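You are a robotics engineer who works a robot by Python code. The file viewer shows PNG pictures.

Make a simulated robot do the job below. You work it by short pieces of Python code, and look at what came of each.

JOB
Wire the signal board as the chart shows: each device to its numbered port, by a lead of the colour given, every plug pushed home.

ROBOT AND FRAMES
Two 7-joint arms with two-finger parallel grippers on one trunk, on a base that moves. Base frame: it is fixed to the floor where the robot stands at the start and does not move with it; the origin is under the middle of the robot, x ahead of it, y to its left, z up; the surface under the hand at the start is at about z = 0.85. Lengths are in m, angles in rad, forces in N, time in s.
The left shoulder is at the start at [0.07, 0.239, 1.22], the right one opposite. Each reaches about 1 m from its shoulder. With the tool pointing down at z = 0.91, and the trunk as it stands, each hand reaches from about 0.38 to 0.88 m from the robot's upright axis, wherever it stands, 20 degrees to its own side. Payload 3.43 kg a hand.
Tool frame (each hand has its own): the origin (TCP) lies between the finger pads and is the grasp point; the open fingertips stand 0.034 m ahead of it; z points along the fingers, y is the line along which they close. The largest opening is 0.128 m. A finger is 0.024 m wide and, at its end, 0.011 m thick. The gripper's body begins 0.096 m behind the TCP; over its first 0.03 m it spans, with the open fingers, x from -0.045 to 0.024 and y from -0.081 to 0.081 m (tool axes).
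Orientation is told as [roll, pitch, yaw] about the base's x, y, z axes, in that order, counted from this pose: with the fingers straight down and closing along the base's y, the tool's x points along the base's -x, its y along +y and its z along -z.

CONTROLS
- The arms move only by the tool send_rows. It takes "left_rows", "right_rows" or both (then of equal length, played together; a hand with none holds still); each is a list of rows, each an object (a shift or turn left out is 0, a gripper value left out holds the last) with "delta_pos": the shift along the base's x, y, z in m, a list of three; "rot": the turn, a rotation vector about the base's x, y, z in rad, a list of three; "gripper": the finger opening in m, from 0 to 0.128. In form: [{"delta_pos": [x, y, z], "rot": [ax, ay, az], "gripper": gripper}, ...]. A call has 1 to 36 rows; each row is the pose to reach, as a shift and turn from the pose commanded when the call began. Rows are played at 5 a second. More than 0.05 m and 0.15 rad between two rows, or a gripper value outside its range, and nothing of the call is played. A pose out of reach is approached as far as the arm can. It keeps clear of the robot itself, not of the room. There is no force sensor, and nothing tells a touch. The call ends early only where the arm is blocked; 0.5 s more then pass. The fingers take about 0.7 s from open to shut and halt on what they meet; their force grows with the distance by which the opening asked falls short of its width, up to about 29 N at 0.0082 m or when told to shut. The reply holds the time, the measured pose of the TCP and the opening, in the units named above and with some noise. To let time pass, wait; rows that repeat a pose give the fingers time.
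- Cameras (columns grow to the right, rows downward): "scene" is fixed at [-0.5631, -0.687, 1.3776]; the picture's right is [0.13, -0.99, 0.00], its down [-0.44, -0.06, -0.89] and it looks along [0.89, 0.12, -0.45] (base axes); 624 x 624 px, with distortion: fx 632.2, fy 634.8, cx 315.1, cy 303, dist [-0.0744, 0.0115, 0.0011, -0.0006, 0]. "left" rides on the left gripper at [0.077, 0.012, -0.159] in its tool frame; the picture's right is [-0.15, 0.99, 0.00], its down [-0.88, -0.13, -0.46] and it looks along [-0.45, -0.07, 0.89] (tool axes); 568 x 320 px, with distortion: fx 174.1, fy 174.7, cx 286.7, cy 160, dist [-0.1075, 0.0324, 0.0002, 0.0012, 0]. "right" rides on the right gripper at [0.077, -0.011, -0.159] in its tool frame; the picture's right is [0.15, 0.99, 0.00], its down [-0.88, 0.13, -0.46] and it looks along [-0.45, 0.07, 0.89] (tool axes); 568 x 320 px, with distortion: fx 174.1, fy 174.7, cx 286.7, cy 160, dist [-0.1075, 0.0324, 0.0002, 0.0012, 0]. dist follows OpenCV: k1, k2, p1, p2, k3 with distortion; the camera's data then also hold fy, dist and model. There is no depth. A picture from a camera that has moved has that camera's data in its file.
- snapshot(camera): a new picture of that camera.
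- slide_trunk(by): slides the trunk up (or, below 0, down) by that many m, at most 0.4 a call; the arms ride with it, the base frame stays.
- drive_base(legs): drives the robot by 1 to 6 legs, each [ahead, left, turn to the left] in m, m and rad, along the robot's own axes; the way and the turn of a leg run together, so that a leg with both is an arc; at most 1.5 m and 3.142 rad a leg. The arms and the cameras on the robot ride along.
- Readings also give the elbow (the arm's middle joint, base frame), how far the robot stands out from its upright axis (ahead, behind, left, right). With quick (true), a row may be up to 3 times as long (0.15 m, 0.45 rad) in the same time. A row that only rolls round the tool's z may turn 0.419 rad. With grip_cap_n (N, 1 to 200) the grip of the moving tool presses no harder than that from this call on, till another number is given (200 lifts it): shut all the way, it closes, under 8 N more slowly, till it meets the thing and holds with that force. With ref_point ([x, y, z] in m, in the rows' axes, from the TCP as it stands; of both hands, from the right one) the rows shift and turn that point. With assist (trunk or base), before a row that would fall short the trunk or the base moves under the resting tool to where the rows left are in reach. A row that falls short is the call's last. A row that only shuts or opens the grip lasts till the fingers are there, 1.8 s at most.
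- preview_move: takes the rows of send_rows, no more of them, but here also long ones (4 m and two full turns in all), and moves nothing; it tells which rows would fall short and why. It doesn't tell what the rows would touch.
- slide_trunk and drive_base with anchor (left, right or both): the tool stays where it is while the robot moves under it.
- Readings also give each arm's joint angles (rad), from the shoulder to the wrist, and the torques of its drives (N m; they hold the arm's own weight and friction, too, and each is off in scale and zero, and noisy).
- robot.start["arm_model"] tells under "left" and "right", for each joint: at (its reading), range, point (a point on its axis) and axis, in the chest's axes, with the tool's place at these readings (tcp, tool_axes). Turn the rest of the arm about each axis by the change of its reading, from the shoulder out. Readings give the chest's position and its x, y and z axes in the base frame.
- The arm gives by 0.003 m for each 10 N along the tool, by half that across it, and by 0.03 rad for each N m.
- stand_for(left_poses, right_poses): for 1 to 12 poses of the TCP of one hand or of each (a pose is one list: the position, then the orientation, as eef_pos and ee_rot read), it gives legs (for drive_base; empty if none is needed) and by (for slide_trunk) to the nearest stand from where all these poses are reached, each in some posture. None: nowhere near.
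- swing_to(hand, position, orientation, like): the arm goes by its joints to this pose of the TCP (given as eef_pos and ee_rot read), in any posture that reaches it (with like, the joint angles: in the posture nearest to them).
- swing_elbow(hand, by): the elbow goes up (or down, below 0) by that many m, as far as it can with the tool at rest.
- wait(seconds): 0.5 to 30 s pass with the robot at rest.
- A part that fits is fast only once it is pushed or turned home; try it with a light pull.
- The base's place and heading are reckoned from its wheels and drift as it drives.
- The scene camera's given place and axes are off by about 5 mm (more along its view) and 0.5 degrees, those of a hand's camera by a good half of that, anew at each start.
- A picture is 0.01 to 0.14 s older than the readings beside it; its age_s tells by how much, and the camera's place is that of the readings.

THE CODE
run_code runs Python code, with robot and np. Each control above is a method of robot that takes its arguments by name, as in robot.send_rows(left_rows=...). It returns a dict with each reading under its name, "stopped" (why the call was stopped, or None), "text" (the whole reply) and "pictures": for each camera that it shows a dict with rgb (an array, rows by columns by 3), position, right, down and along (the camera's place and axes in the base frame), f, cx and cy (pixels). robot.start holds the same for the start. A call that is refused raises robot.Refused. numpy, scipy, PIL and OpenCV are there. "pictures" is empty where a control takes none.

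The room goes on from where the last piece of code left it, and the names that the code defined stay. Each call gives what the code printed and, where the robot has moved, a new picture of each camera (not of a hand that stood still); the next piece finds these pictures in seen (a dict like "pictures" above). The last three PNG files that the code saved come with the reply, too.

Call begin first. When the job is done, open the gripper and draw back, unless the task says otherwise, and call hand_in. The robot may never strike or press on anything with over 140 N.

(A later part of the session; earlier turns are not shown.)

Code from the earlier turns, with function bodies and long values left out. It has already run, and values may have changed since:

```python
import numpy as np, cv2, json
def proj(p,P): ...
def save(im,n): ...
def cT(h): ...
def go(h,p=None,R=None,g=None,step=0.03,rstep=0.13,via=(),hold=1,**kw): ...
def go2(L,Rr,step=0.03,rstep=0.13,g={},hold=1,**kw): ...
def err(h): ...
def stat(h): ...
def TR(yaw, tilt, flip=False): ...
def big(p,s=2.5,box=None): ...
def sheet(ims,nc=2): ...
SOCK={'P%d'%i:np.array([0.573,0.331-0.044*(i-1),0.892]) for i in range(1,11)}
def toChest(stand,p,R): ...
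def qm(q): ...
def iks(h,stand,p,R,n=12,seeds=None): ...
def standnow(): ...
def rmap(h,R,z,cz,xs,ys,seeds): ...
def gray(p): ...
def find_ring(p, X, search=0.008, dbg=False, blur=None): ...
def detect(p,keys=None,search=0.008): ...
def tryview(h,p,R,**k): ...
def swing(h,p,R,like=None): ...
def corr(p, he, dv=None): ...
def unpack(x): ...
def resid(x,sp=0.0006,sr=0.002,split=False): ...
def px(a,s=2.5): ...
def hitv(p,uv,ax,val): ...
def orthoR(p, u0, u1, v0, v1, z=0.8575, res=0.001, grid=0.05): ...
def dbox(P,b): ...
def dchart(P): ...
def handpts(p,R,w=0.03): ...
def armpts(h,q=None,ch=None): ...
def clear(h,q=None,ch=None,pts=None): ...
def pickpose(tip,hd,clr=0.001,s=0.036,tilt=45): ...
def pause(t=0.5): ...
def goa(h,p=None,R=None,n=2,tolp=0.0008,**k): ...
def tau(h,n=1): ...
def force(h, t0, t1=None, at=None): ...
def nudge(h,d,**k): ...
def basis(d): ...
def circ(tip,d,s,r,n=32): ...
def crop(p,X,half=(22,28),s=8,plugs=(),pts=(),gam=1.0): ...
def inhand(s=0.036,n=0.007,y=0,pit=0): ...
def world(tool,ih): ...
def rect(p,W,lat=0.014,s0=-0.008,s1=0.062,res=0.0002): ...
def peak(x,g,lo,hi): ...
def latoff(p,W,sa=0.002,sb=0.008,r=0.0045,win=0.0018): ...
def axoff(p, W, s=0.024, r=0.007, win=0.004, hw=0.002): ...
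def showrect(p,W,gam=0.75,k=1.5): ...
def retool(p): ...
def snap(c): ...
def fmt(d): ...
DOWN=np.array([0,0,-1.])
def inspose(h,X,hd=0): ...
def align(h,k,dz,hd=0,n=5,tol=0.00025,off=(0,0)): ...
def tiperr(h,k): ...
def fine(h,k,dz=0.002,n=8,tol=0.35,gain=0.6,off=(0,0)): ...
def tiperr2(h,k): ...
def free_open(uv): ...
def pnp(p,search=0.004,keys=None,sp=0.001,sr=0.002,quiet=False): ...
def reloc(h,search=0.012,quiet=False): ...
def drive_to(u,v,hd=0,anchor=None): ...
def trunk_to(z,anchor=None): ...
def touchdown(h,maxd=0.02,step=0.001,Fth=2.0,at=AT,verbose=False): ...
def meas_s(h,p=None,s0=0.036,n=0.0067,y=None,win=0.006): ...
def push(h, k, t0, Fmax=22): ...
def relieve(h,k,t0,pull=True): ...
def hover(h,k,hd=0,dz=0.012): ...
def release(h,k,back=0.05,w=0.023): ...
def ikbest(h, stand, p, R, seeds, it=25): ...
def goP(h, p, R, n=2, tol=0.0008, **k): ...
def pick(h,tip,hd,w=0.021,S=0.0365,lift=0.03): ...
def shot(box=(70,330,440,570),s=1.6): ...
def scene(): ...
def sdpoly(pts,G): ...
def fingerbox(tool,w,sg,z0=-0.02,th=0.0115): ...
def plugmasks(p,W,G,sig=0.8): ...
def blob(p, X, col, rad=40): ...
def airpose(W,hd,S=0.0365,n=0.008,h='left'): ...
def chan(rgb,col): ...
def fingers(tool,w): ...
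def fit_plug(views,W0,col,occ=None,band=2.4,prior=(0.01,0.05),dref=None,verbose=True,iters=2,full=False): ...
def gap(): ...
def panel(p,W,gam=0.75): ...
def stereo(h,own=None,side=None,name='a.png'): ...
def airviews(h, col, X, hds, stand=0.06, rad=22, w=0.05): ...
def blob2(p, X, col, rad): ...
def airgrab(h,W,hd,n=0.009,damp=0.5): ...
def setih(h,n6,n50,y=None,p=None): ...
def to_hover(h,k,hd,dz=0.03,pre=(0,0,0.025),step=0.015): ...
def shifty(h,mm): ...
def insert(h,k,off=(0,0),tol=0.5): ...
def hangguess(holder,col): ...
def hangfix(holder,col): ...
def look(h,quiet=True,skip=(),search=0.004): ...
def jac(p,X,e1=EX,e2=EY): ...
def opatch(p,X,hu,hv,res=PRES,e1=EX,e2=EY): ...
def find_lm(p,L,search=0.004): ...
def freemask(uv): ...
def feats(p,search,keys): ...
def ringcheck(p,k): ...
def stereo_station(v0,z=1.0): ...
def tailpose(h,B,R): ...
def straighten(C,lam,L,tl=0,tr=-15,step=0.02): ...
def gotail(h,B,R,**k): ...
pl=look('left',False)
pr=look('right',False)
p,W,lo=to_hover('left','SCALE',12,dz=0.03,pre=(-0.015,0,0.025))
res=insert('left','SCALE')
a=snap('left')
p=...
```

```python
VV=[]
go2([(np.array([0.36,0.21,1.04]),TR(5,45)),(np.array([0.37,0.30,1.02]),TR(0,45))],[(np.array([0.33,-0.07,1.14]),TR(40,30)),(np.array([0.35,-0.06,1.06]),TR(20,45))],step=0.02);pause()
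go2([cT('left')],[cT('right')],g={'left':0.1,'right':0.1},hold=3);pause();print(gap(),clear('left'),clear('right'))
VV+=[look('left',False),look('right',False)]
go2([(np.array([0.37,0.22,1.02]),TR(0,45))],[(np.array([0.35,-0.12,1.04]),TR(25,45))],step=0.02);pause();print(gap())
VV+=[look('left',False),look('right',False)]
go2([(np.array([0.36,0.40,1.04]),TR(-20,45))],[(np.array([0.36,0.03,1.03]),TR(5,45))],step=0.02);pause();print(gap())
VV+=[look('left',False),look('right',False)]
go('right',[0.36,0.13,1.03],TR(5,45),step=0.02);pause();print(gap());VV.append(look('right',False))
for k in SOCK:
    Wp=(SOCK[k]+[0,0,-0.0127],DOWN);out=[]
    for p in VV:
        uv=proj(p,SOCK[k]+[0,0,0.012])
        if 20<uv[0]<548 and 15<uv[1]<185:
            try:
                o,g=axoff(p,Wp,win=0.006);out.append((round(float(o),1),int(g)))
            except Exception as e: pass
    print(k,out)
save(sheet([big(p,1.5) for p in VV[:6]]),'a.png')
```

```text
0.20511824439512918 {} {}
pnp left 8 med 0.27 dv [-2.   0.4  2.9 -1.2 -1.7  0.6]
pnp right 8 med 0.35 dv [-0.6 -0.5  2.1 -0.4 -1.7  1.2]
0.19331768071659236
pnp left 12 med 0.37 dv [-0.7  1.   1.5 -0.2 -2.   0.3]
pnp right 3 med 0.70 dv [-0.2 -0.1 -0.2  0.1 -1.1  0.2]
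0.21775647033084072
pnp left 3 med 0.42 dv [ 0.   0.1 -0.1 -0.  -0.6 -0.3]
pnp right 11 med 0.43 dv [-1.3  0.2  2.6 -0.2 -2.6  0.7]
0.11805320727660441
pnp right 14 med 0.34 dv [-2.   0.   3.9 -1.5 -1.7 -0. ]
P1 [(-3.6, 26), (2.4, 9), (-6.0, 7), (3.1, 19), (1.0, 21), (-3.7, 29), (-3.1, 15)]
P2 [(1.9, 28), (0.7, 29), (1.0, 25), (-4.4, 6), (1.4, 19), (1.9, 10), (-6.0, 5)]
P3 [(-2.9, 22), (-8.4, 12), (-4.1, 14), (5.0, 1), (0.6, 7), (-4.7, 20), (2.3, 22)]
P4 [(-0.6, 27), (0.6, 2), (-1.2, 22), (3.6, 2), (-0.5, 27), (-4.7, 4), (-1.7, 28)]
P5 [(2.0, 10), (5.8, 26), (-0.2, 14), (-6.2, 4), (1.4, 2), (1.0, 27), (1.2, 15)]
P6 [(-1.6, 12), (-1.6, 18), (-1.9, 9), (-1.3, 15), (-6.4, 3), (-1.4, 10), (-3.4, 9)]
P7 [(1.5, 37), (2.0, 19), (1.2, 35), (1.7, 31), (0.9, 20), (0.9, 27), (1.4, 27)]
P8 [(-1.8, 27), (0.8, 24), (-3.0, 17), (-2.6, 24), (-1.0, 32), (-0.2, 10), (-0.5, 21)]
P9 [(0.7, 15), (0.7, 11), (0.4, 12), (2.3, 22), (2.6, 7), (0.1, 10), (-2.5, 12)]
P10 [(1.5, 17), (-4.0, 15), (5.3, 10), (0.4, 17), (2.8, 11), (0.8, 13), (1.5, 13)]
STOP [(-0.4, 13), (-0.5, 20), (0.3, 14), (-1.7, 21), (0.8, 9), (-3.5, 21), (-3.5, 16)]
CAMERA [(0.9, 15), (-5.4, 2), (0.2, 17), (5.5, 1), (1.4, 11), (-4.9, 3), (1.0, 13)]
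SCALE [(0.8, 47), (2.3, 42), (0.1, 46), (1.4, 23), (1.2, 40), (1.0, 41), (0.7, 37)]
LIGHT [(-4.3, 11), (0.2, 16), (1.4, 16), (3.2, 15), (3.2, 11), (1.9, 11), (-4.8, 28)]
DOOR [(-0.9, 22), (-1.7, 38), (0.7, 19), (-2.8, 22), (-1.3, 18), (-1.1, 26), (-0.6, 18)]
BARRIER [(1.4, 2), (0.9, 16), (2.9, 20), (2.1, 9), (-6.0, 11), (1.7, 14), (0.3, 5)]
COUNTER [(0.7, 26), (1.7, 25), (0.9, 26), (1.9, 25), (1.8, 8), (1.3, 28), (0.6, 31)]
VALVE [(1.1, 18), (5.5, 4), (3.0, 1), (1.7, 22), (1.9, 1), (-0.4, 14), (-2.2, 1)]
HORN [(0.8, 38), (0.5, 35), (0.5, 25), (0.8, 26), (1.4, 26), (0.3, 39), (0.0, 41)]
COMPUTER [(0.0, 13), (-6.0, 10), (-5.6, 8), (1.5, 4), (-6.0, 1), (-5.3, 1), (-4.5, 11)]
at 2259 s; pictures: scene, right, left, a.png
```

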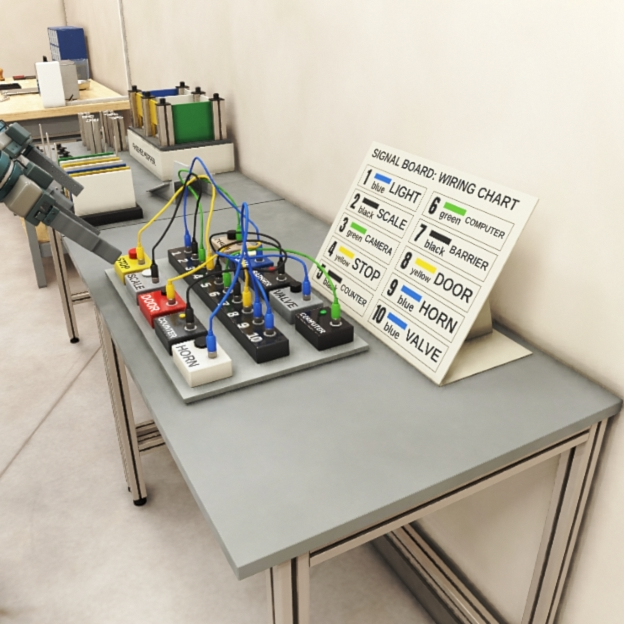

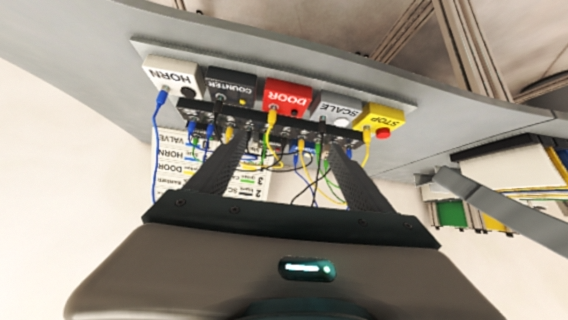

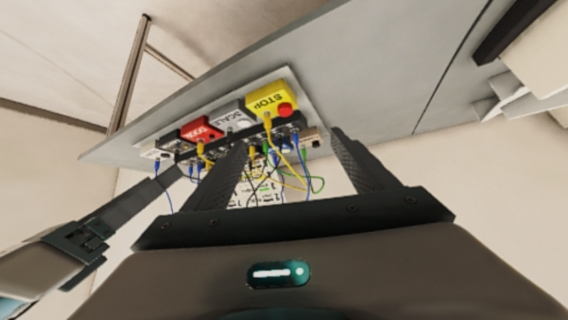

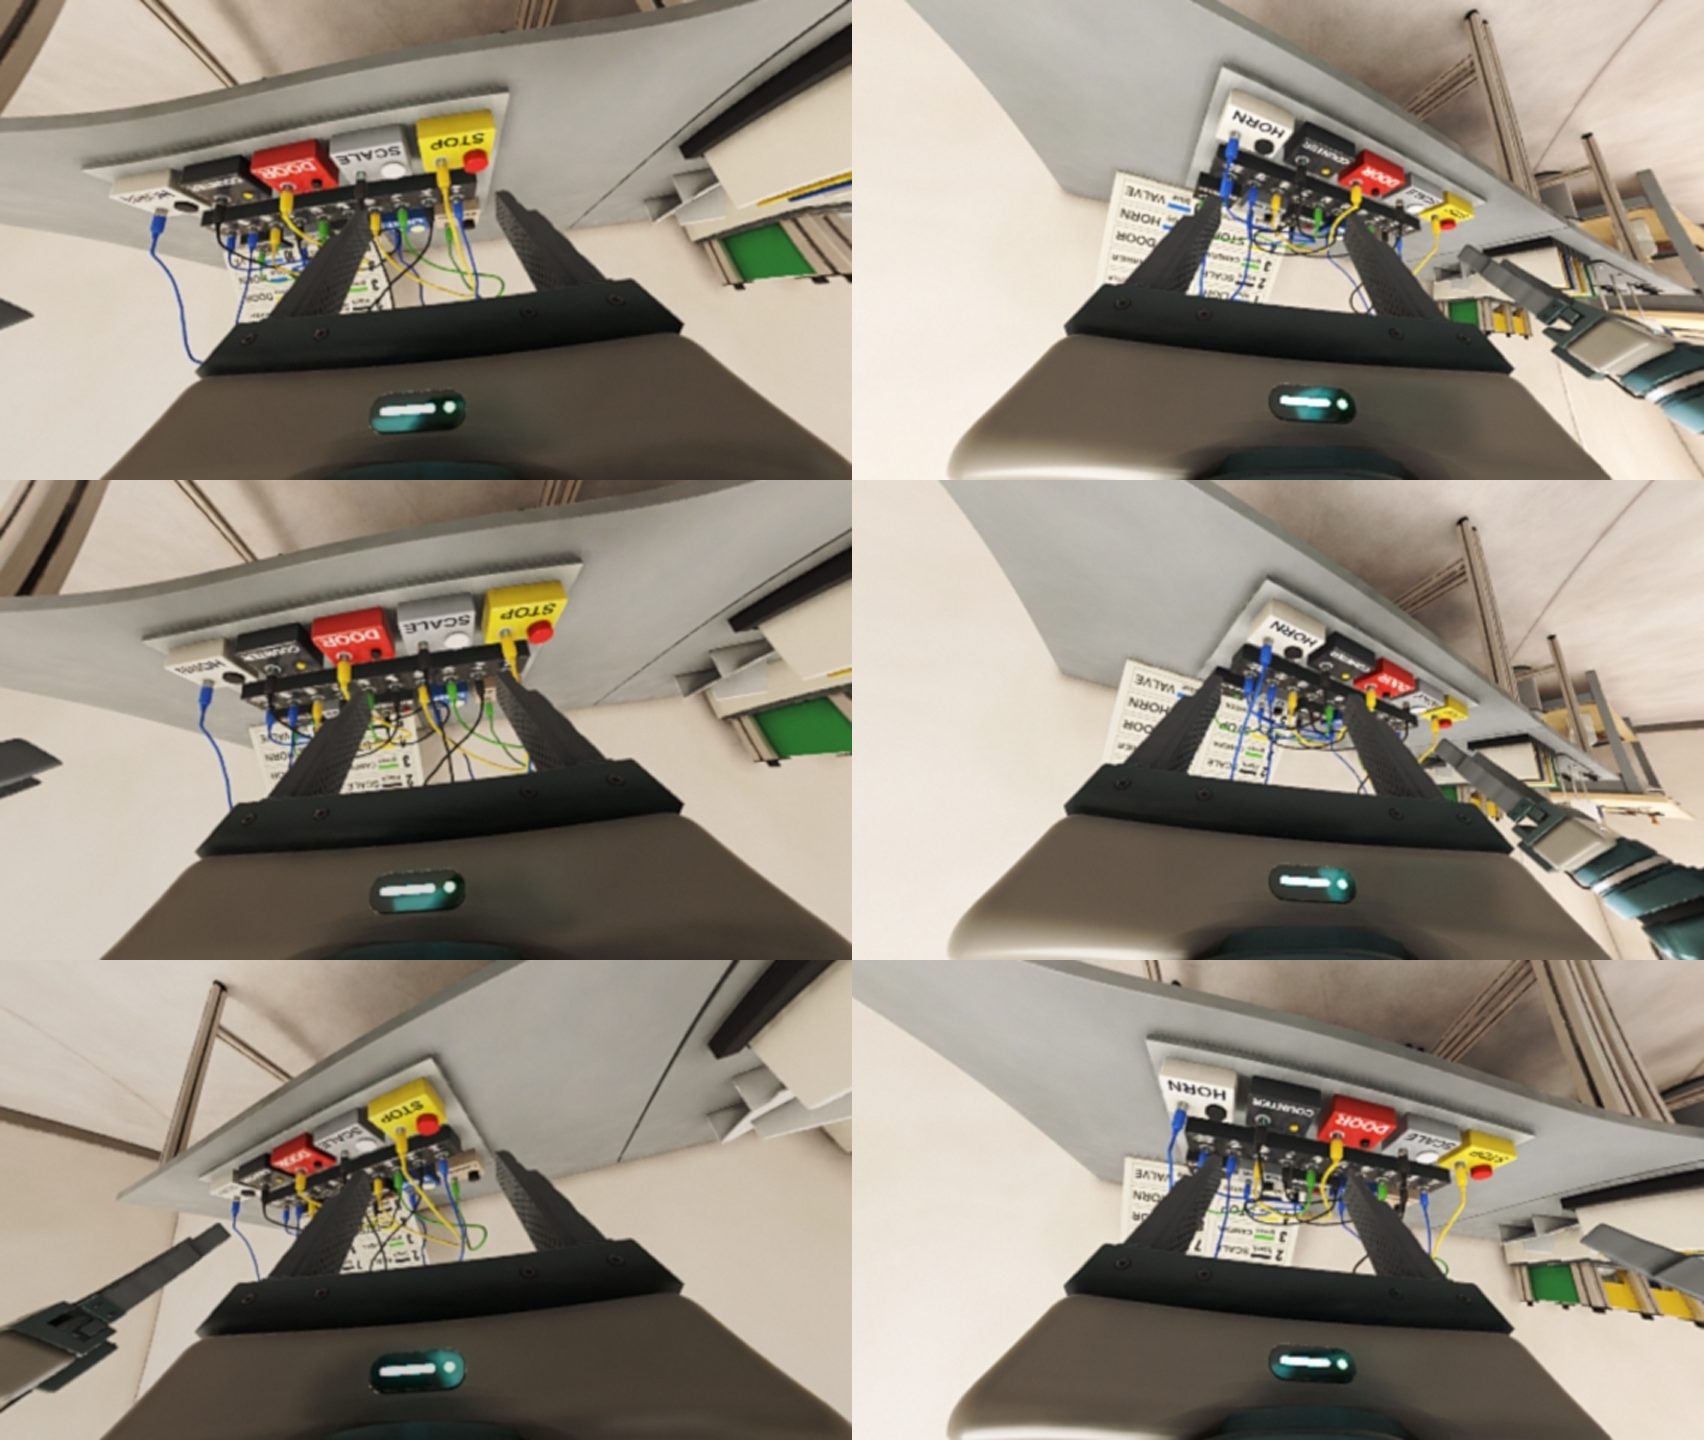

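```python
go2([(np.array([0.31,0.44,1.12]),TR(-15,30)),(np.array([0.25,0.50,1.18]),TR(-10,15))],[(np.array([0.31,0.09,1.11]),TR(15,30)),(np.array([0.25,0.04,1.18]),TR(20,10))],step=0.025);pause(2)
print(gap(),clear('left'),clear('right'))
fr=[]
for i in range(6):
    fr.append(scene()['rgb'].astype(np.float32));pause(0.5)
print('frame differences',[round(float(np.abs(f-fr[0])[150:400,100:380].mean()),2) for f in fr], float(np.abs(cv2.GaussianBlur(fr[-1]-fr[0],(3,3),0))[150:400,100:380].max()))
sc=scene();sc['rgb']=np.mean(fr,0).round().astype(np.uint8)
tiles=[]
order=['P%d'%i for i in range(1,11)]+['LIGHT','SCALE','CAMERA','STOP','COUNTER','COMPUTER','BARRIER','DOOR','HORN','VALVE']
for k in order:
    Wp=(SOCK[k]+[0,0,-0.0127],DOWN)
    t=crop(sc,SOCK[k]+[0,0,0.018],(11,19),10,[Wp],gam=0.8);cv2.putText(t,k,(4,20),0,0.7,(255,255,255),2);tiles.append(t)
save(sheet(tiles[:10],5),'a.png');save(sheet(tiles[10:],5),'b.png');save(big(sc,4,(95,145,385,410)),'c.png')
```

```text
0.280041377077875 {} {}
frame differences [0.0, 0.8, 0.8, 0.8, 0.8, 0.8] 2.4375
at 2267 s; pictures: scene, right, left, a.png, b.png, c.png
```

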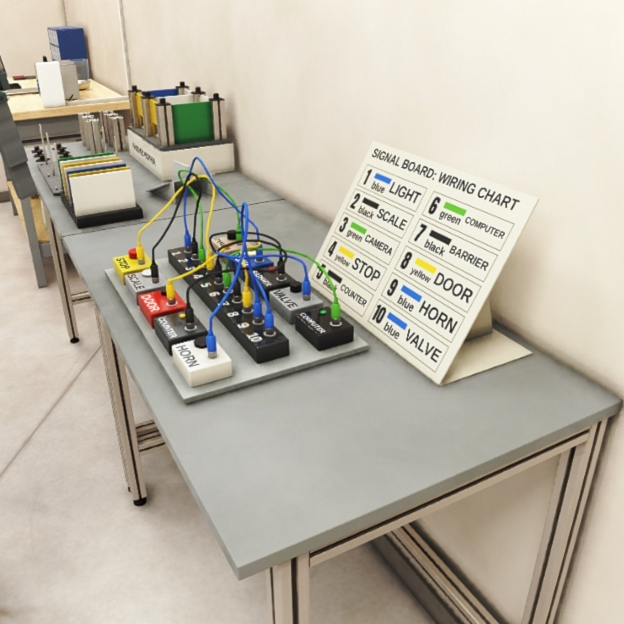

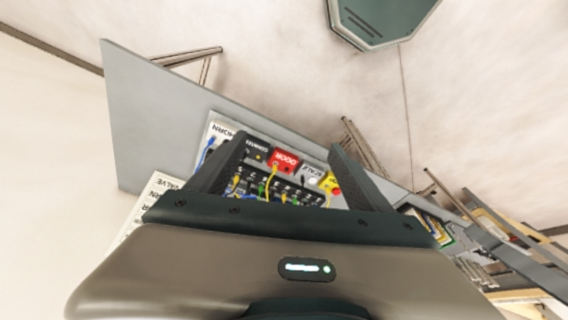

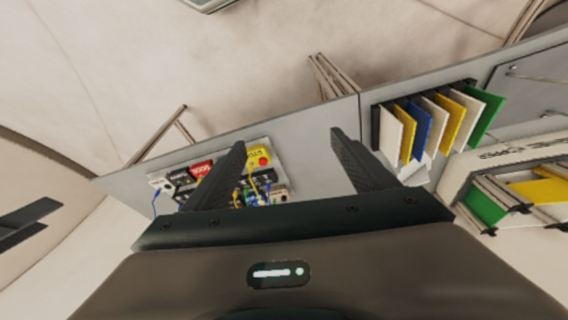

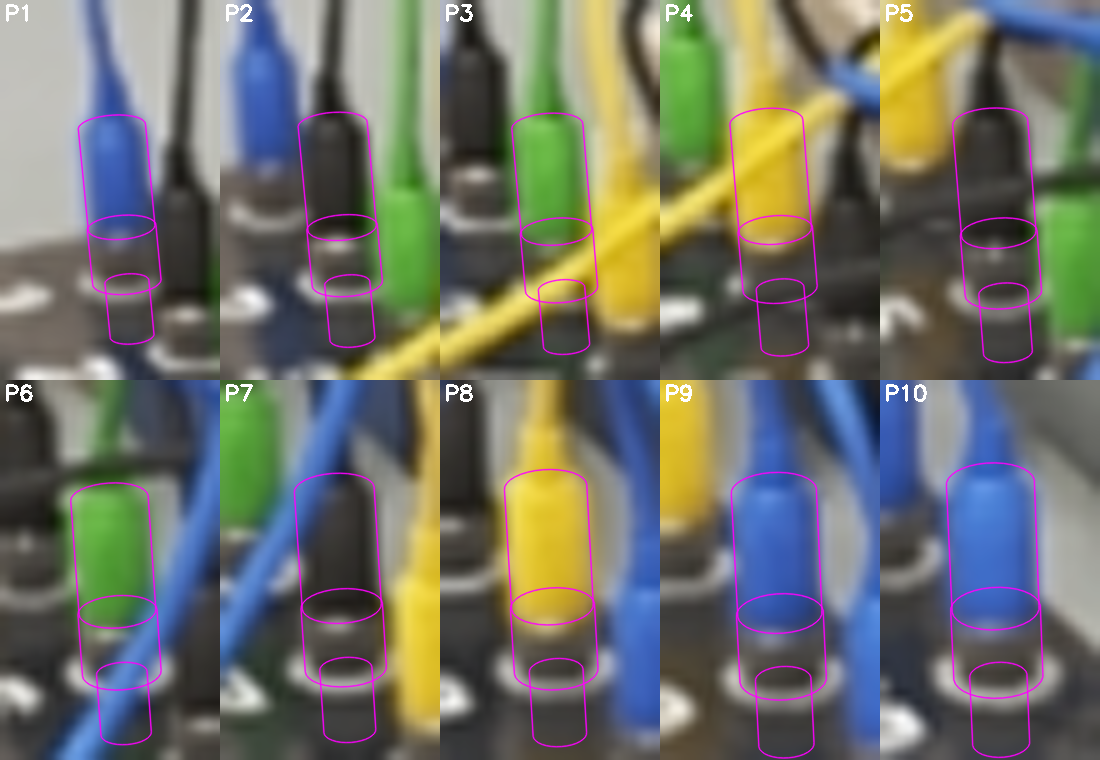

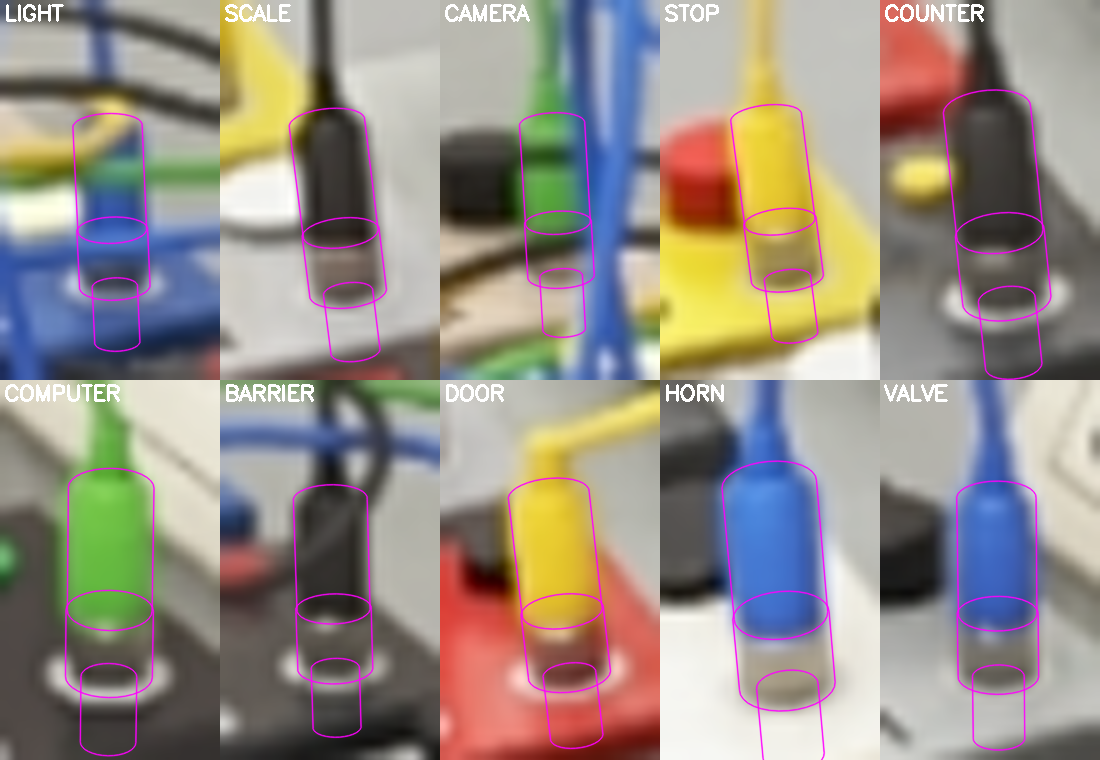

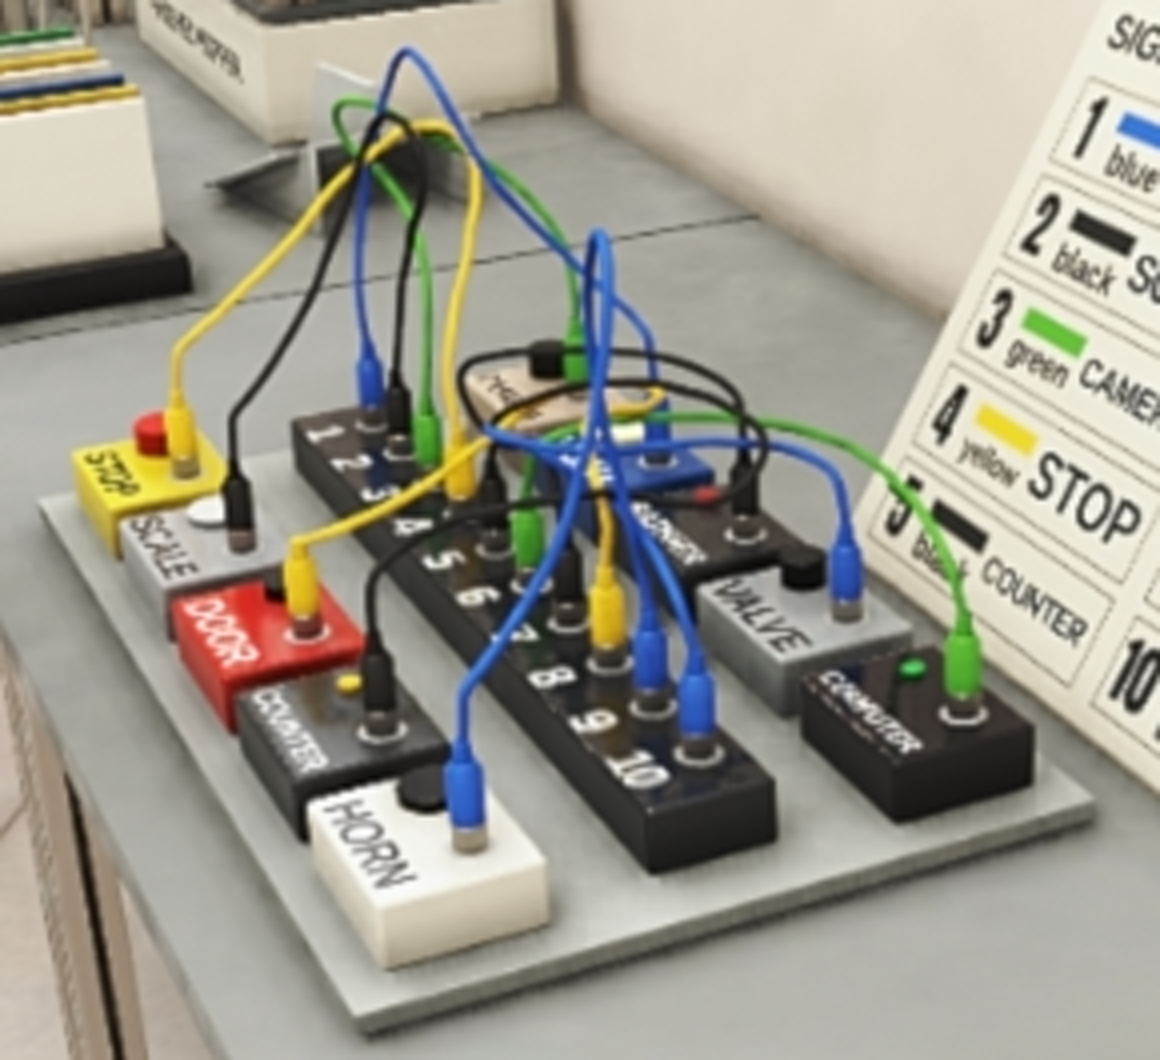

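```python
tiles=[]
for k in ('CAMERA','LIGHT'):
    Wp=(SOCK[k]+[0,0,-0.0127],DOWN)
    for p in (VV[0],VV[2],VV[4],VV[6]):
        tiles.append(crop(p,SOCK[k]+[0,0,0.018],(9,13),14,[Wp],gam=0.8))
save(sheet(tiles,4),'a.png')
drive_to(-0.38,0.28);pause(2)
stat('left');stat('right')
f=scene()['rgb'].astype(np.float32);print('change on the board',float(np.abs(cv2.GaussianBlur(f-np.mean(fr,0),(3,3),0))[150:400,100:380].max()))
```

```text
stand [-0.3756  0.2822 -0.1888  1.2643]  
left p [0.1352 0.4953 1.1791] z [ 0.2529 -0.0463 -0.9664] x [-0.9512  0.1704 -0.2571] w 0.0993 err [-0.4  0.   0.2] [ 0.002 -0.002  0.001] q [2.073, 0.869, -1.745, 2.229, -1.428, 1.436, -1.972] elb [-0.0374  0.8251  1.4043]
right p [0.1361 0.0334 1.1798] z [ 0.1613  0.0602 -0.9851] x [-0.9268 -0.3338 -0.1721] w 0.1003 err [-0.3 -0.1  0.2] [0. 0. 0.] q [2.117, 0.922, -1.813, 2.157, 1.819, -1.443, 0.855] elb [-0.0604 -0.2789  1.4061]
change on the board 21.802082061767578
at 2272 s; pictures: scene, right, left, a.png
```

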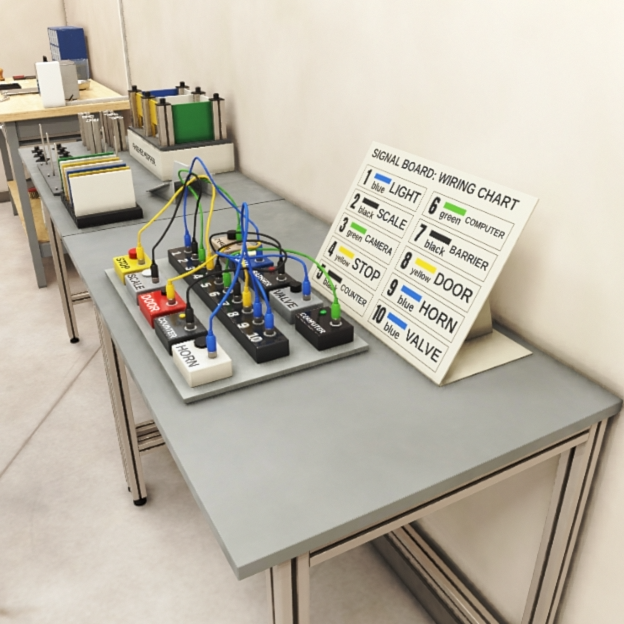

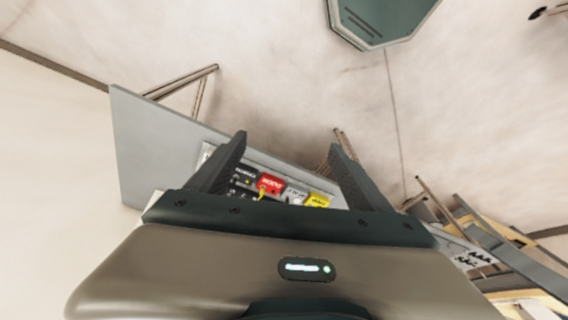

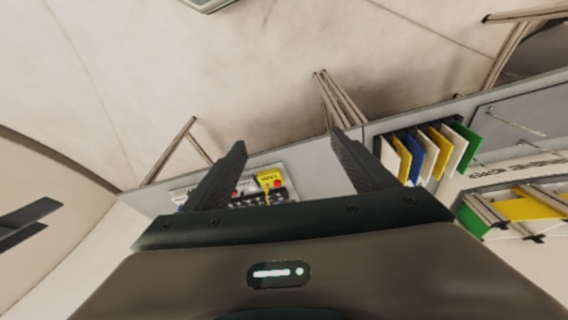

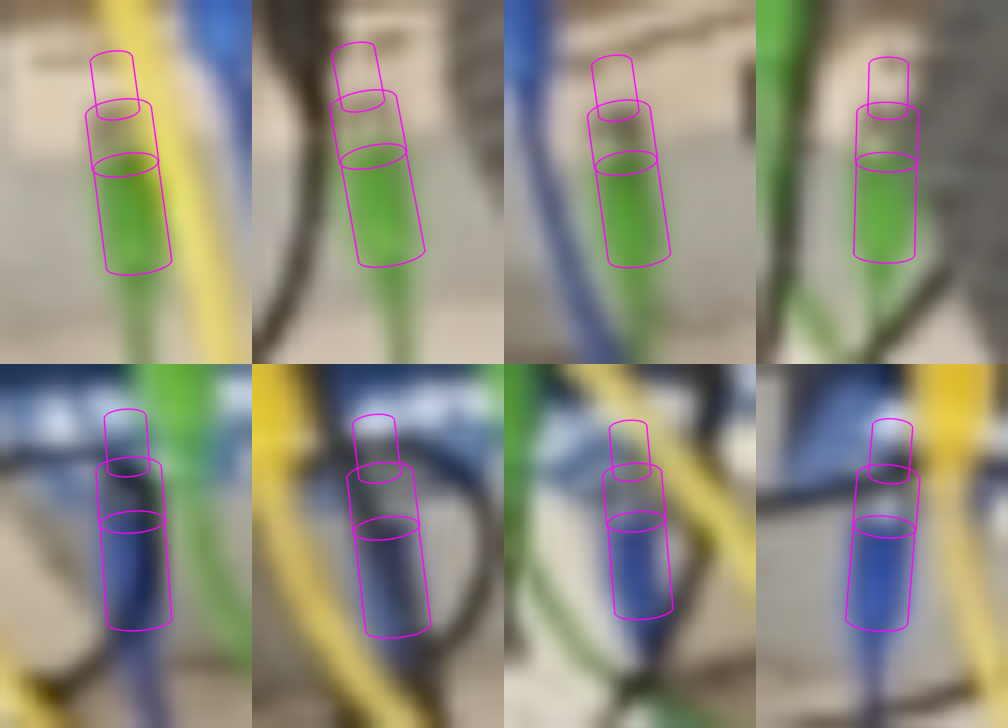

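```python
d=np.abs(cv2.GaussianBlur(f-np.mean(fr,0),(3,3),0)).max(-1)
sub=d[150:400,100:380];i,j=np.unravel_index(np.argmax(sub),sub.shape);print('largest change at',j+100,i+150)
dm=np.repeat(np.clip(d*10,0,255).astype(np.uint8)[...,None],3,-1)
save(np.hstack([big(f.astype(np.uint8),2.2,(60,130,390,410)),big(dm,2.2,(60,130,390,410))]),'a.png')
```

```text
largest change at 117 292
at 2272 s; pictures: a.png
```

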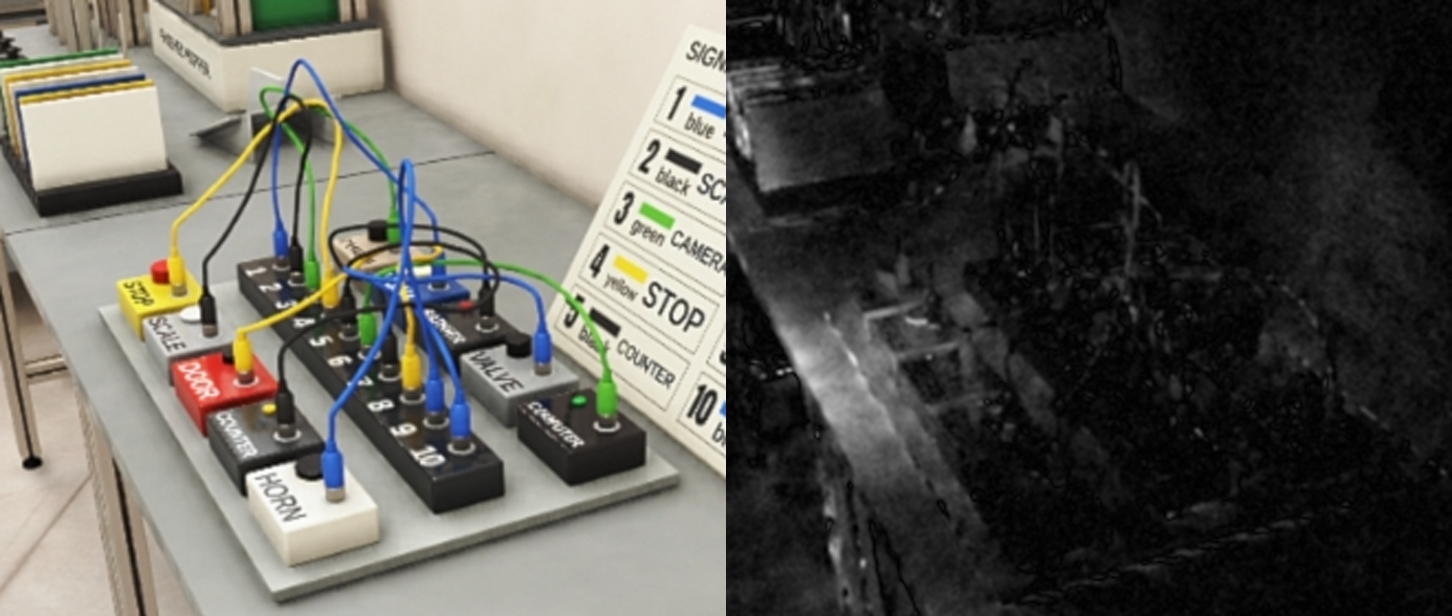

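Request:
hand_in()

```text
Handed in.
```

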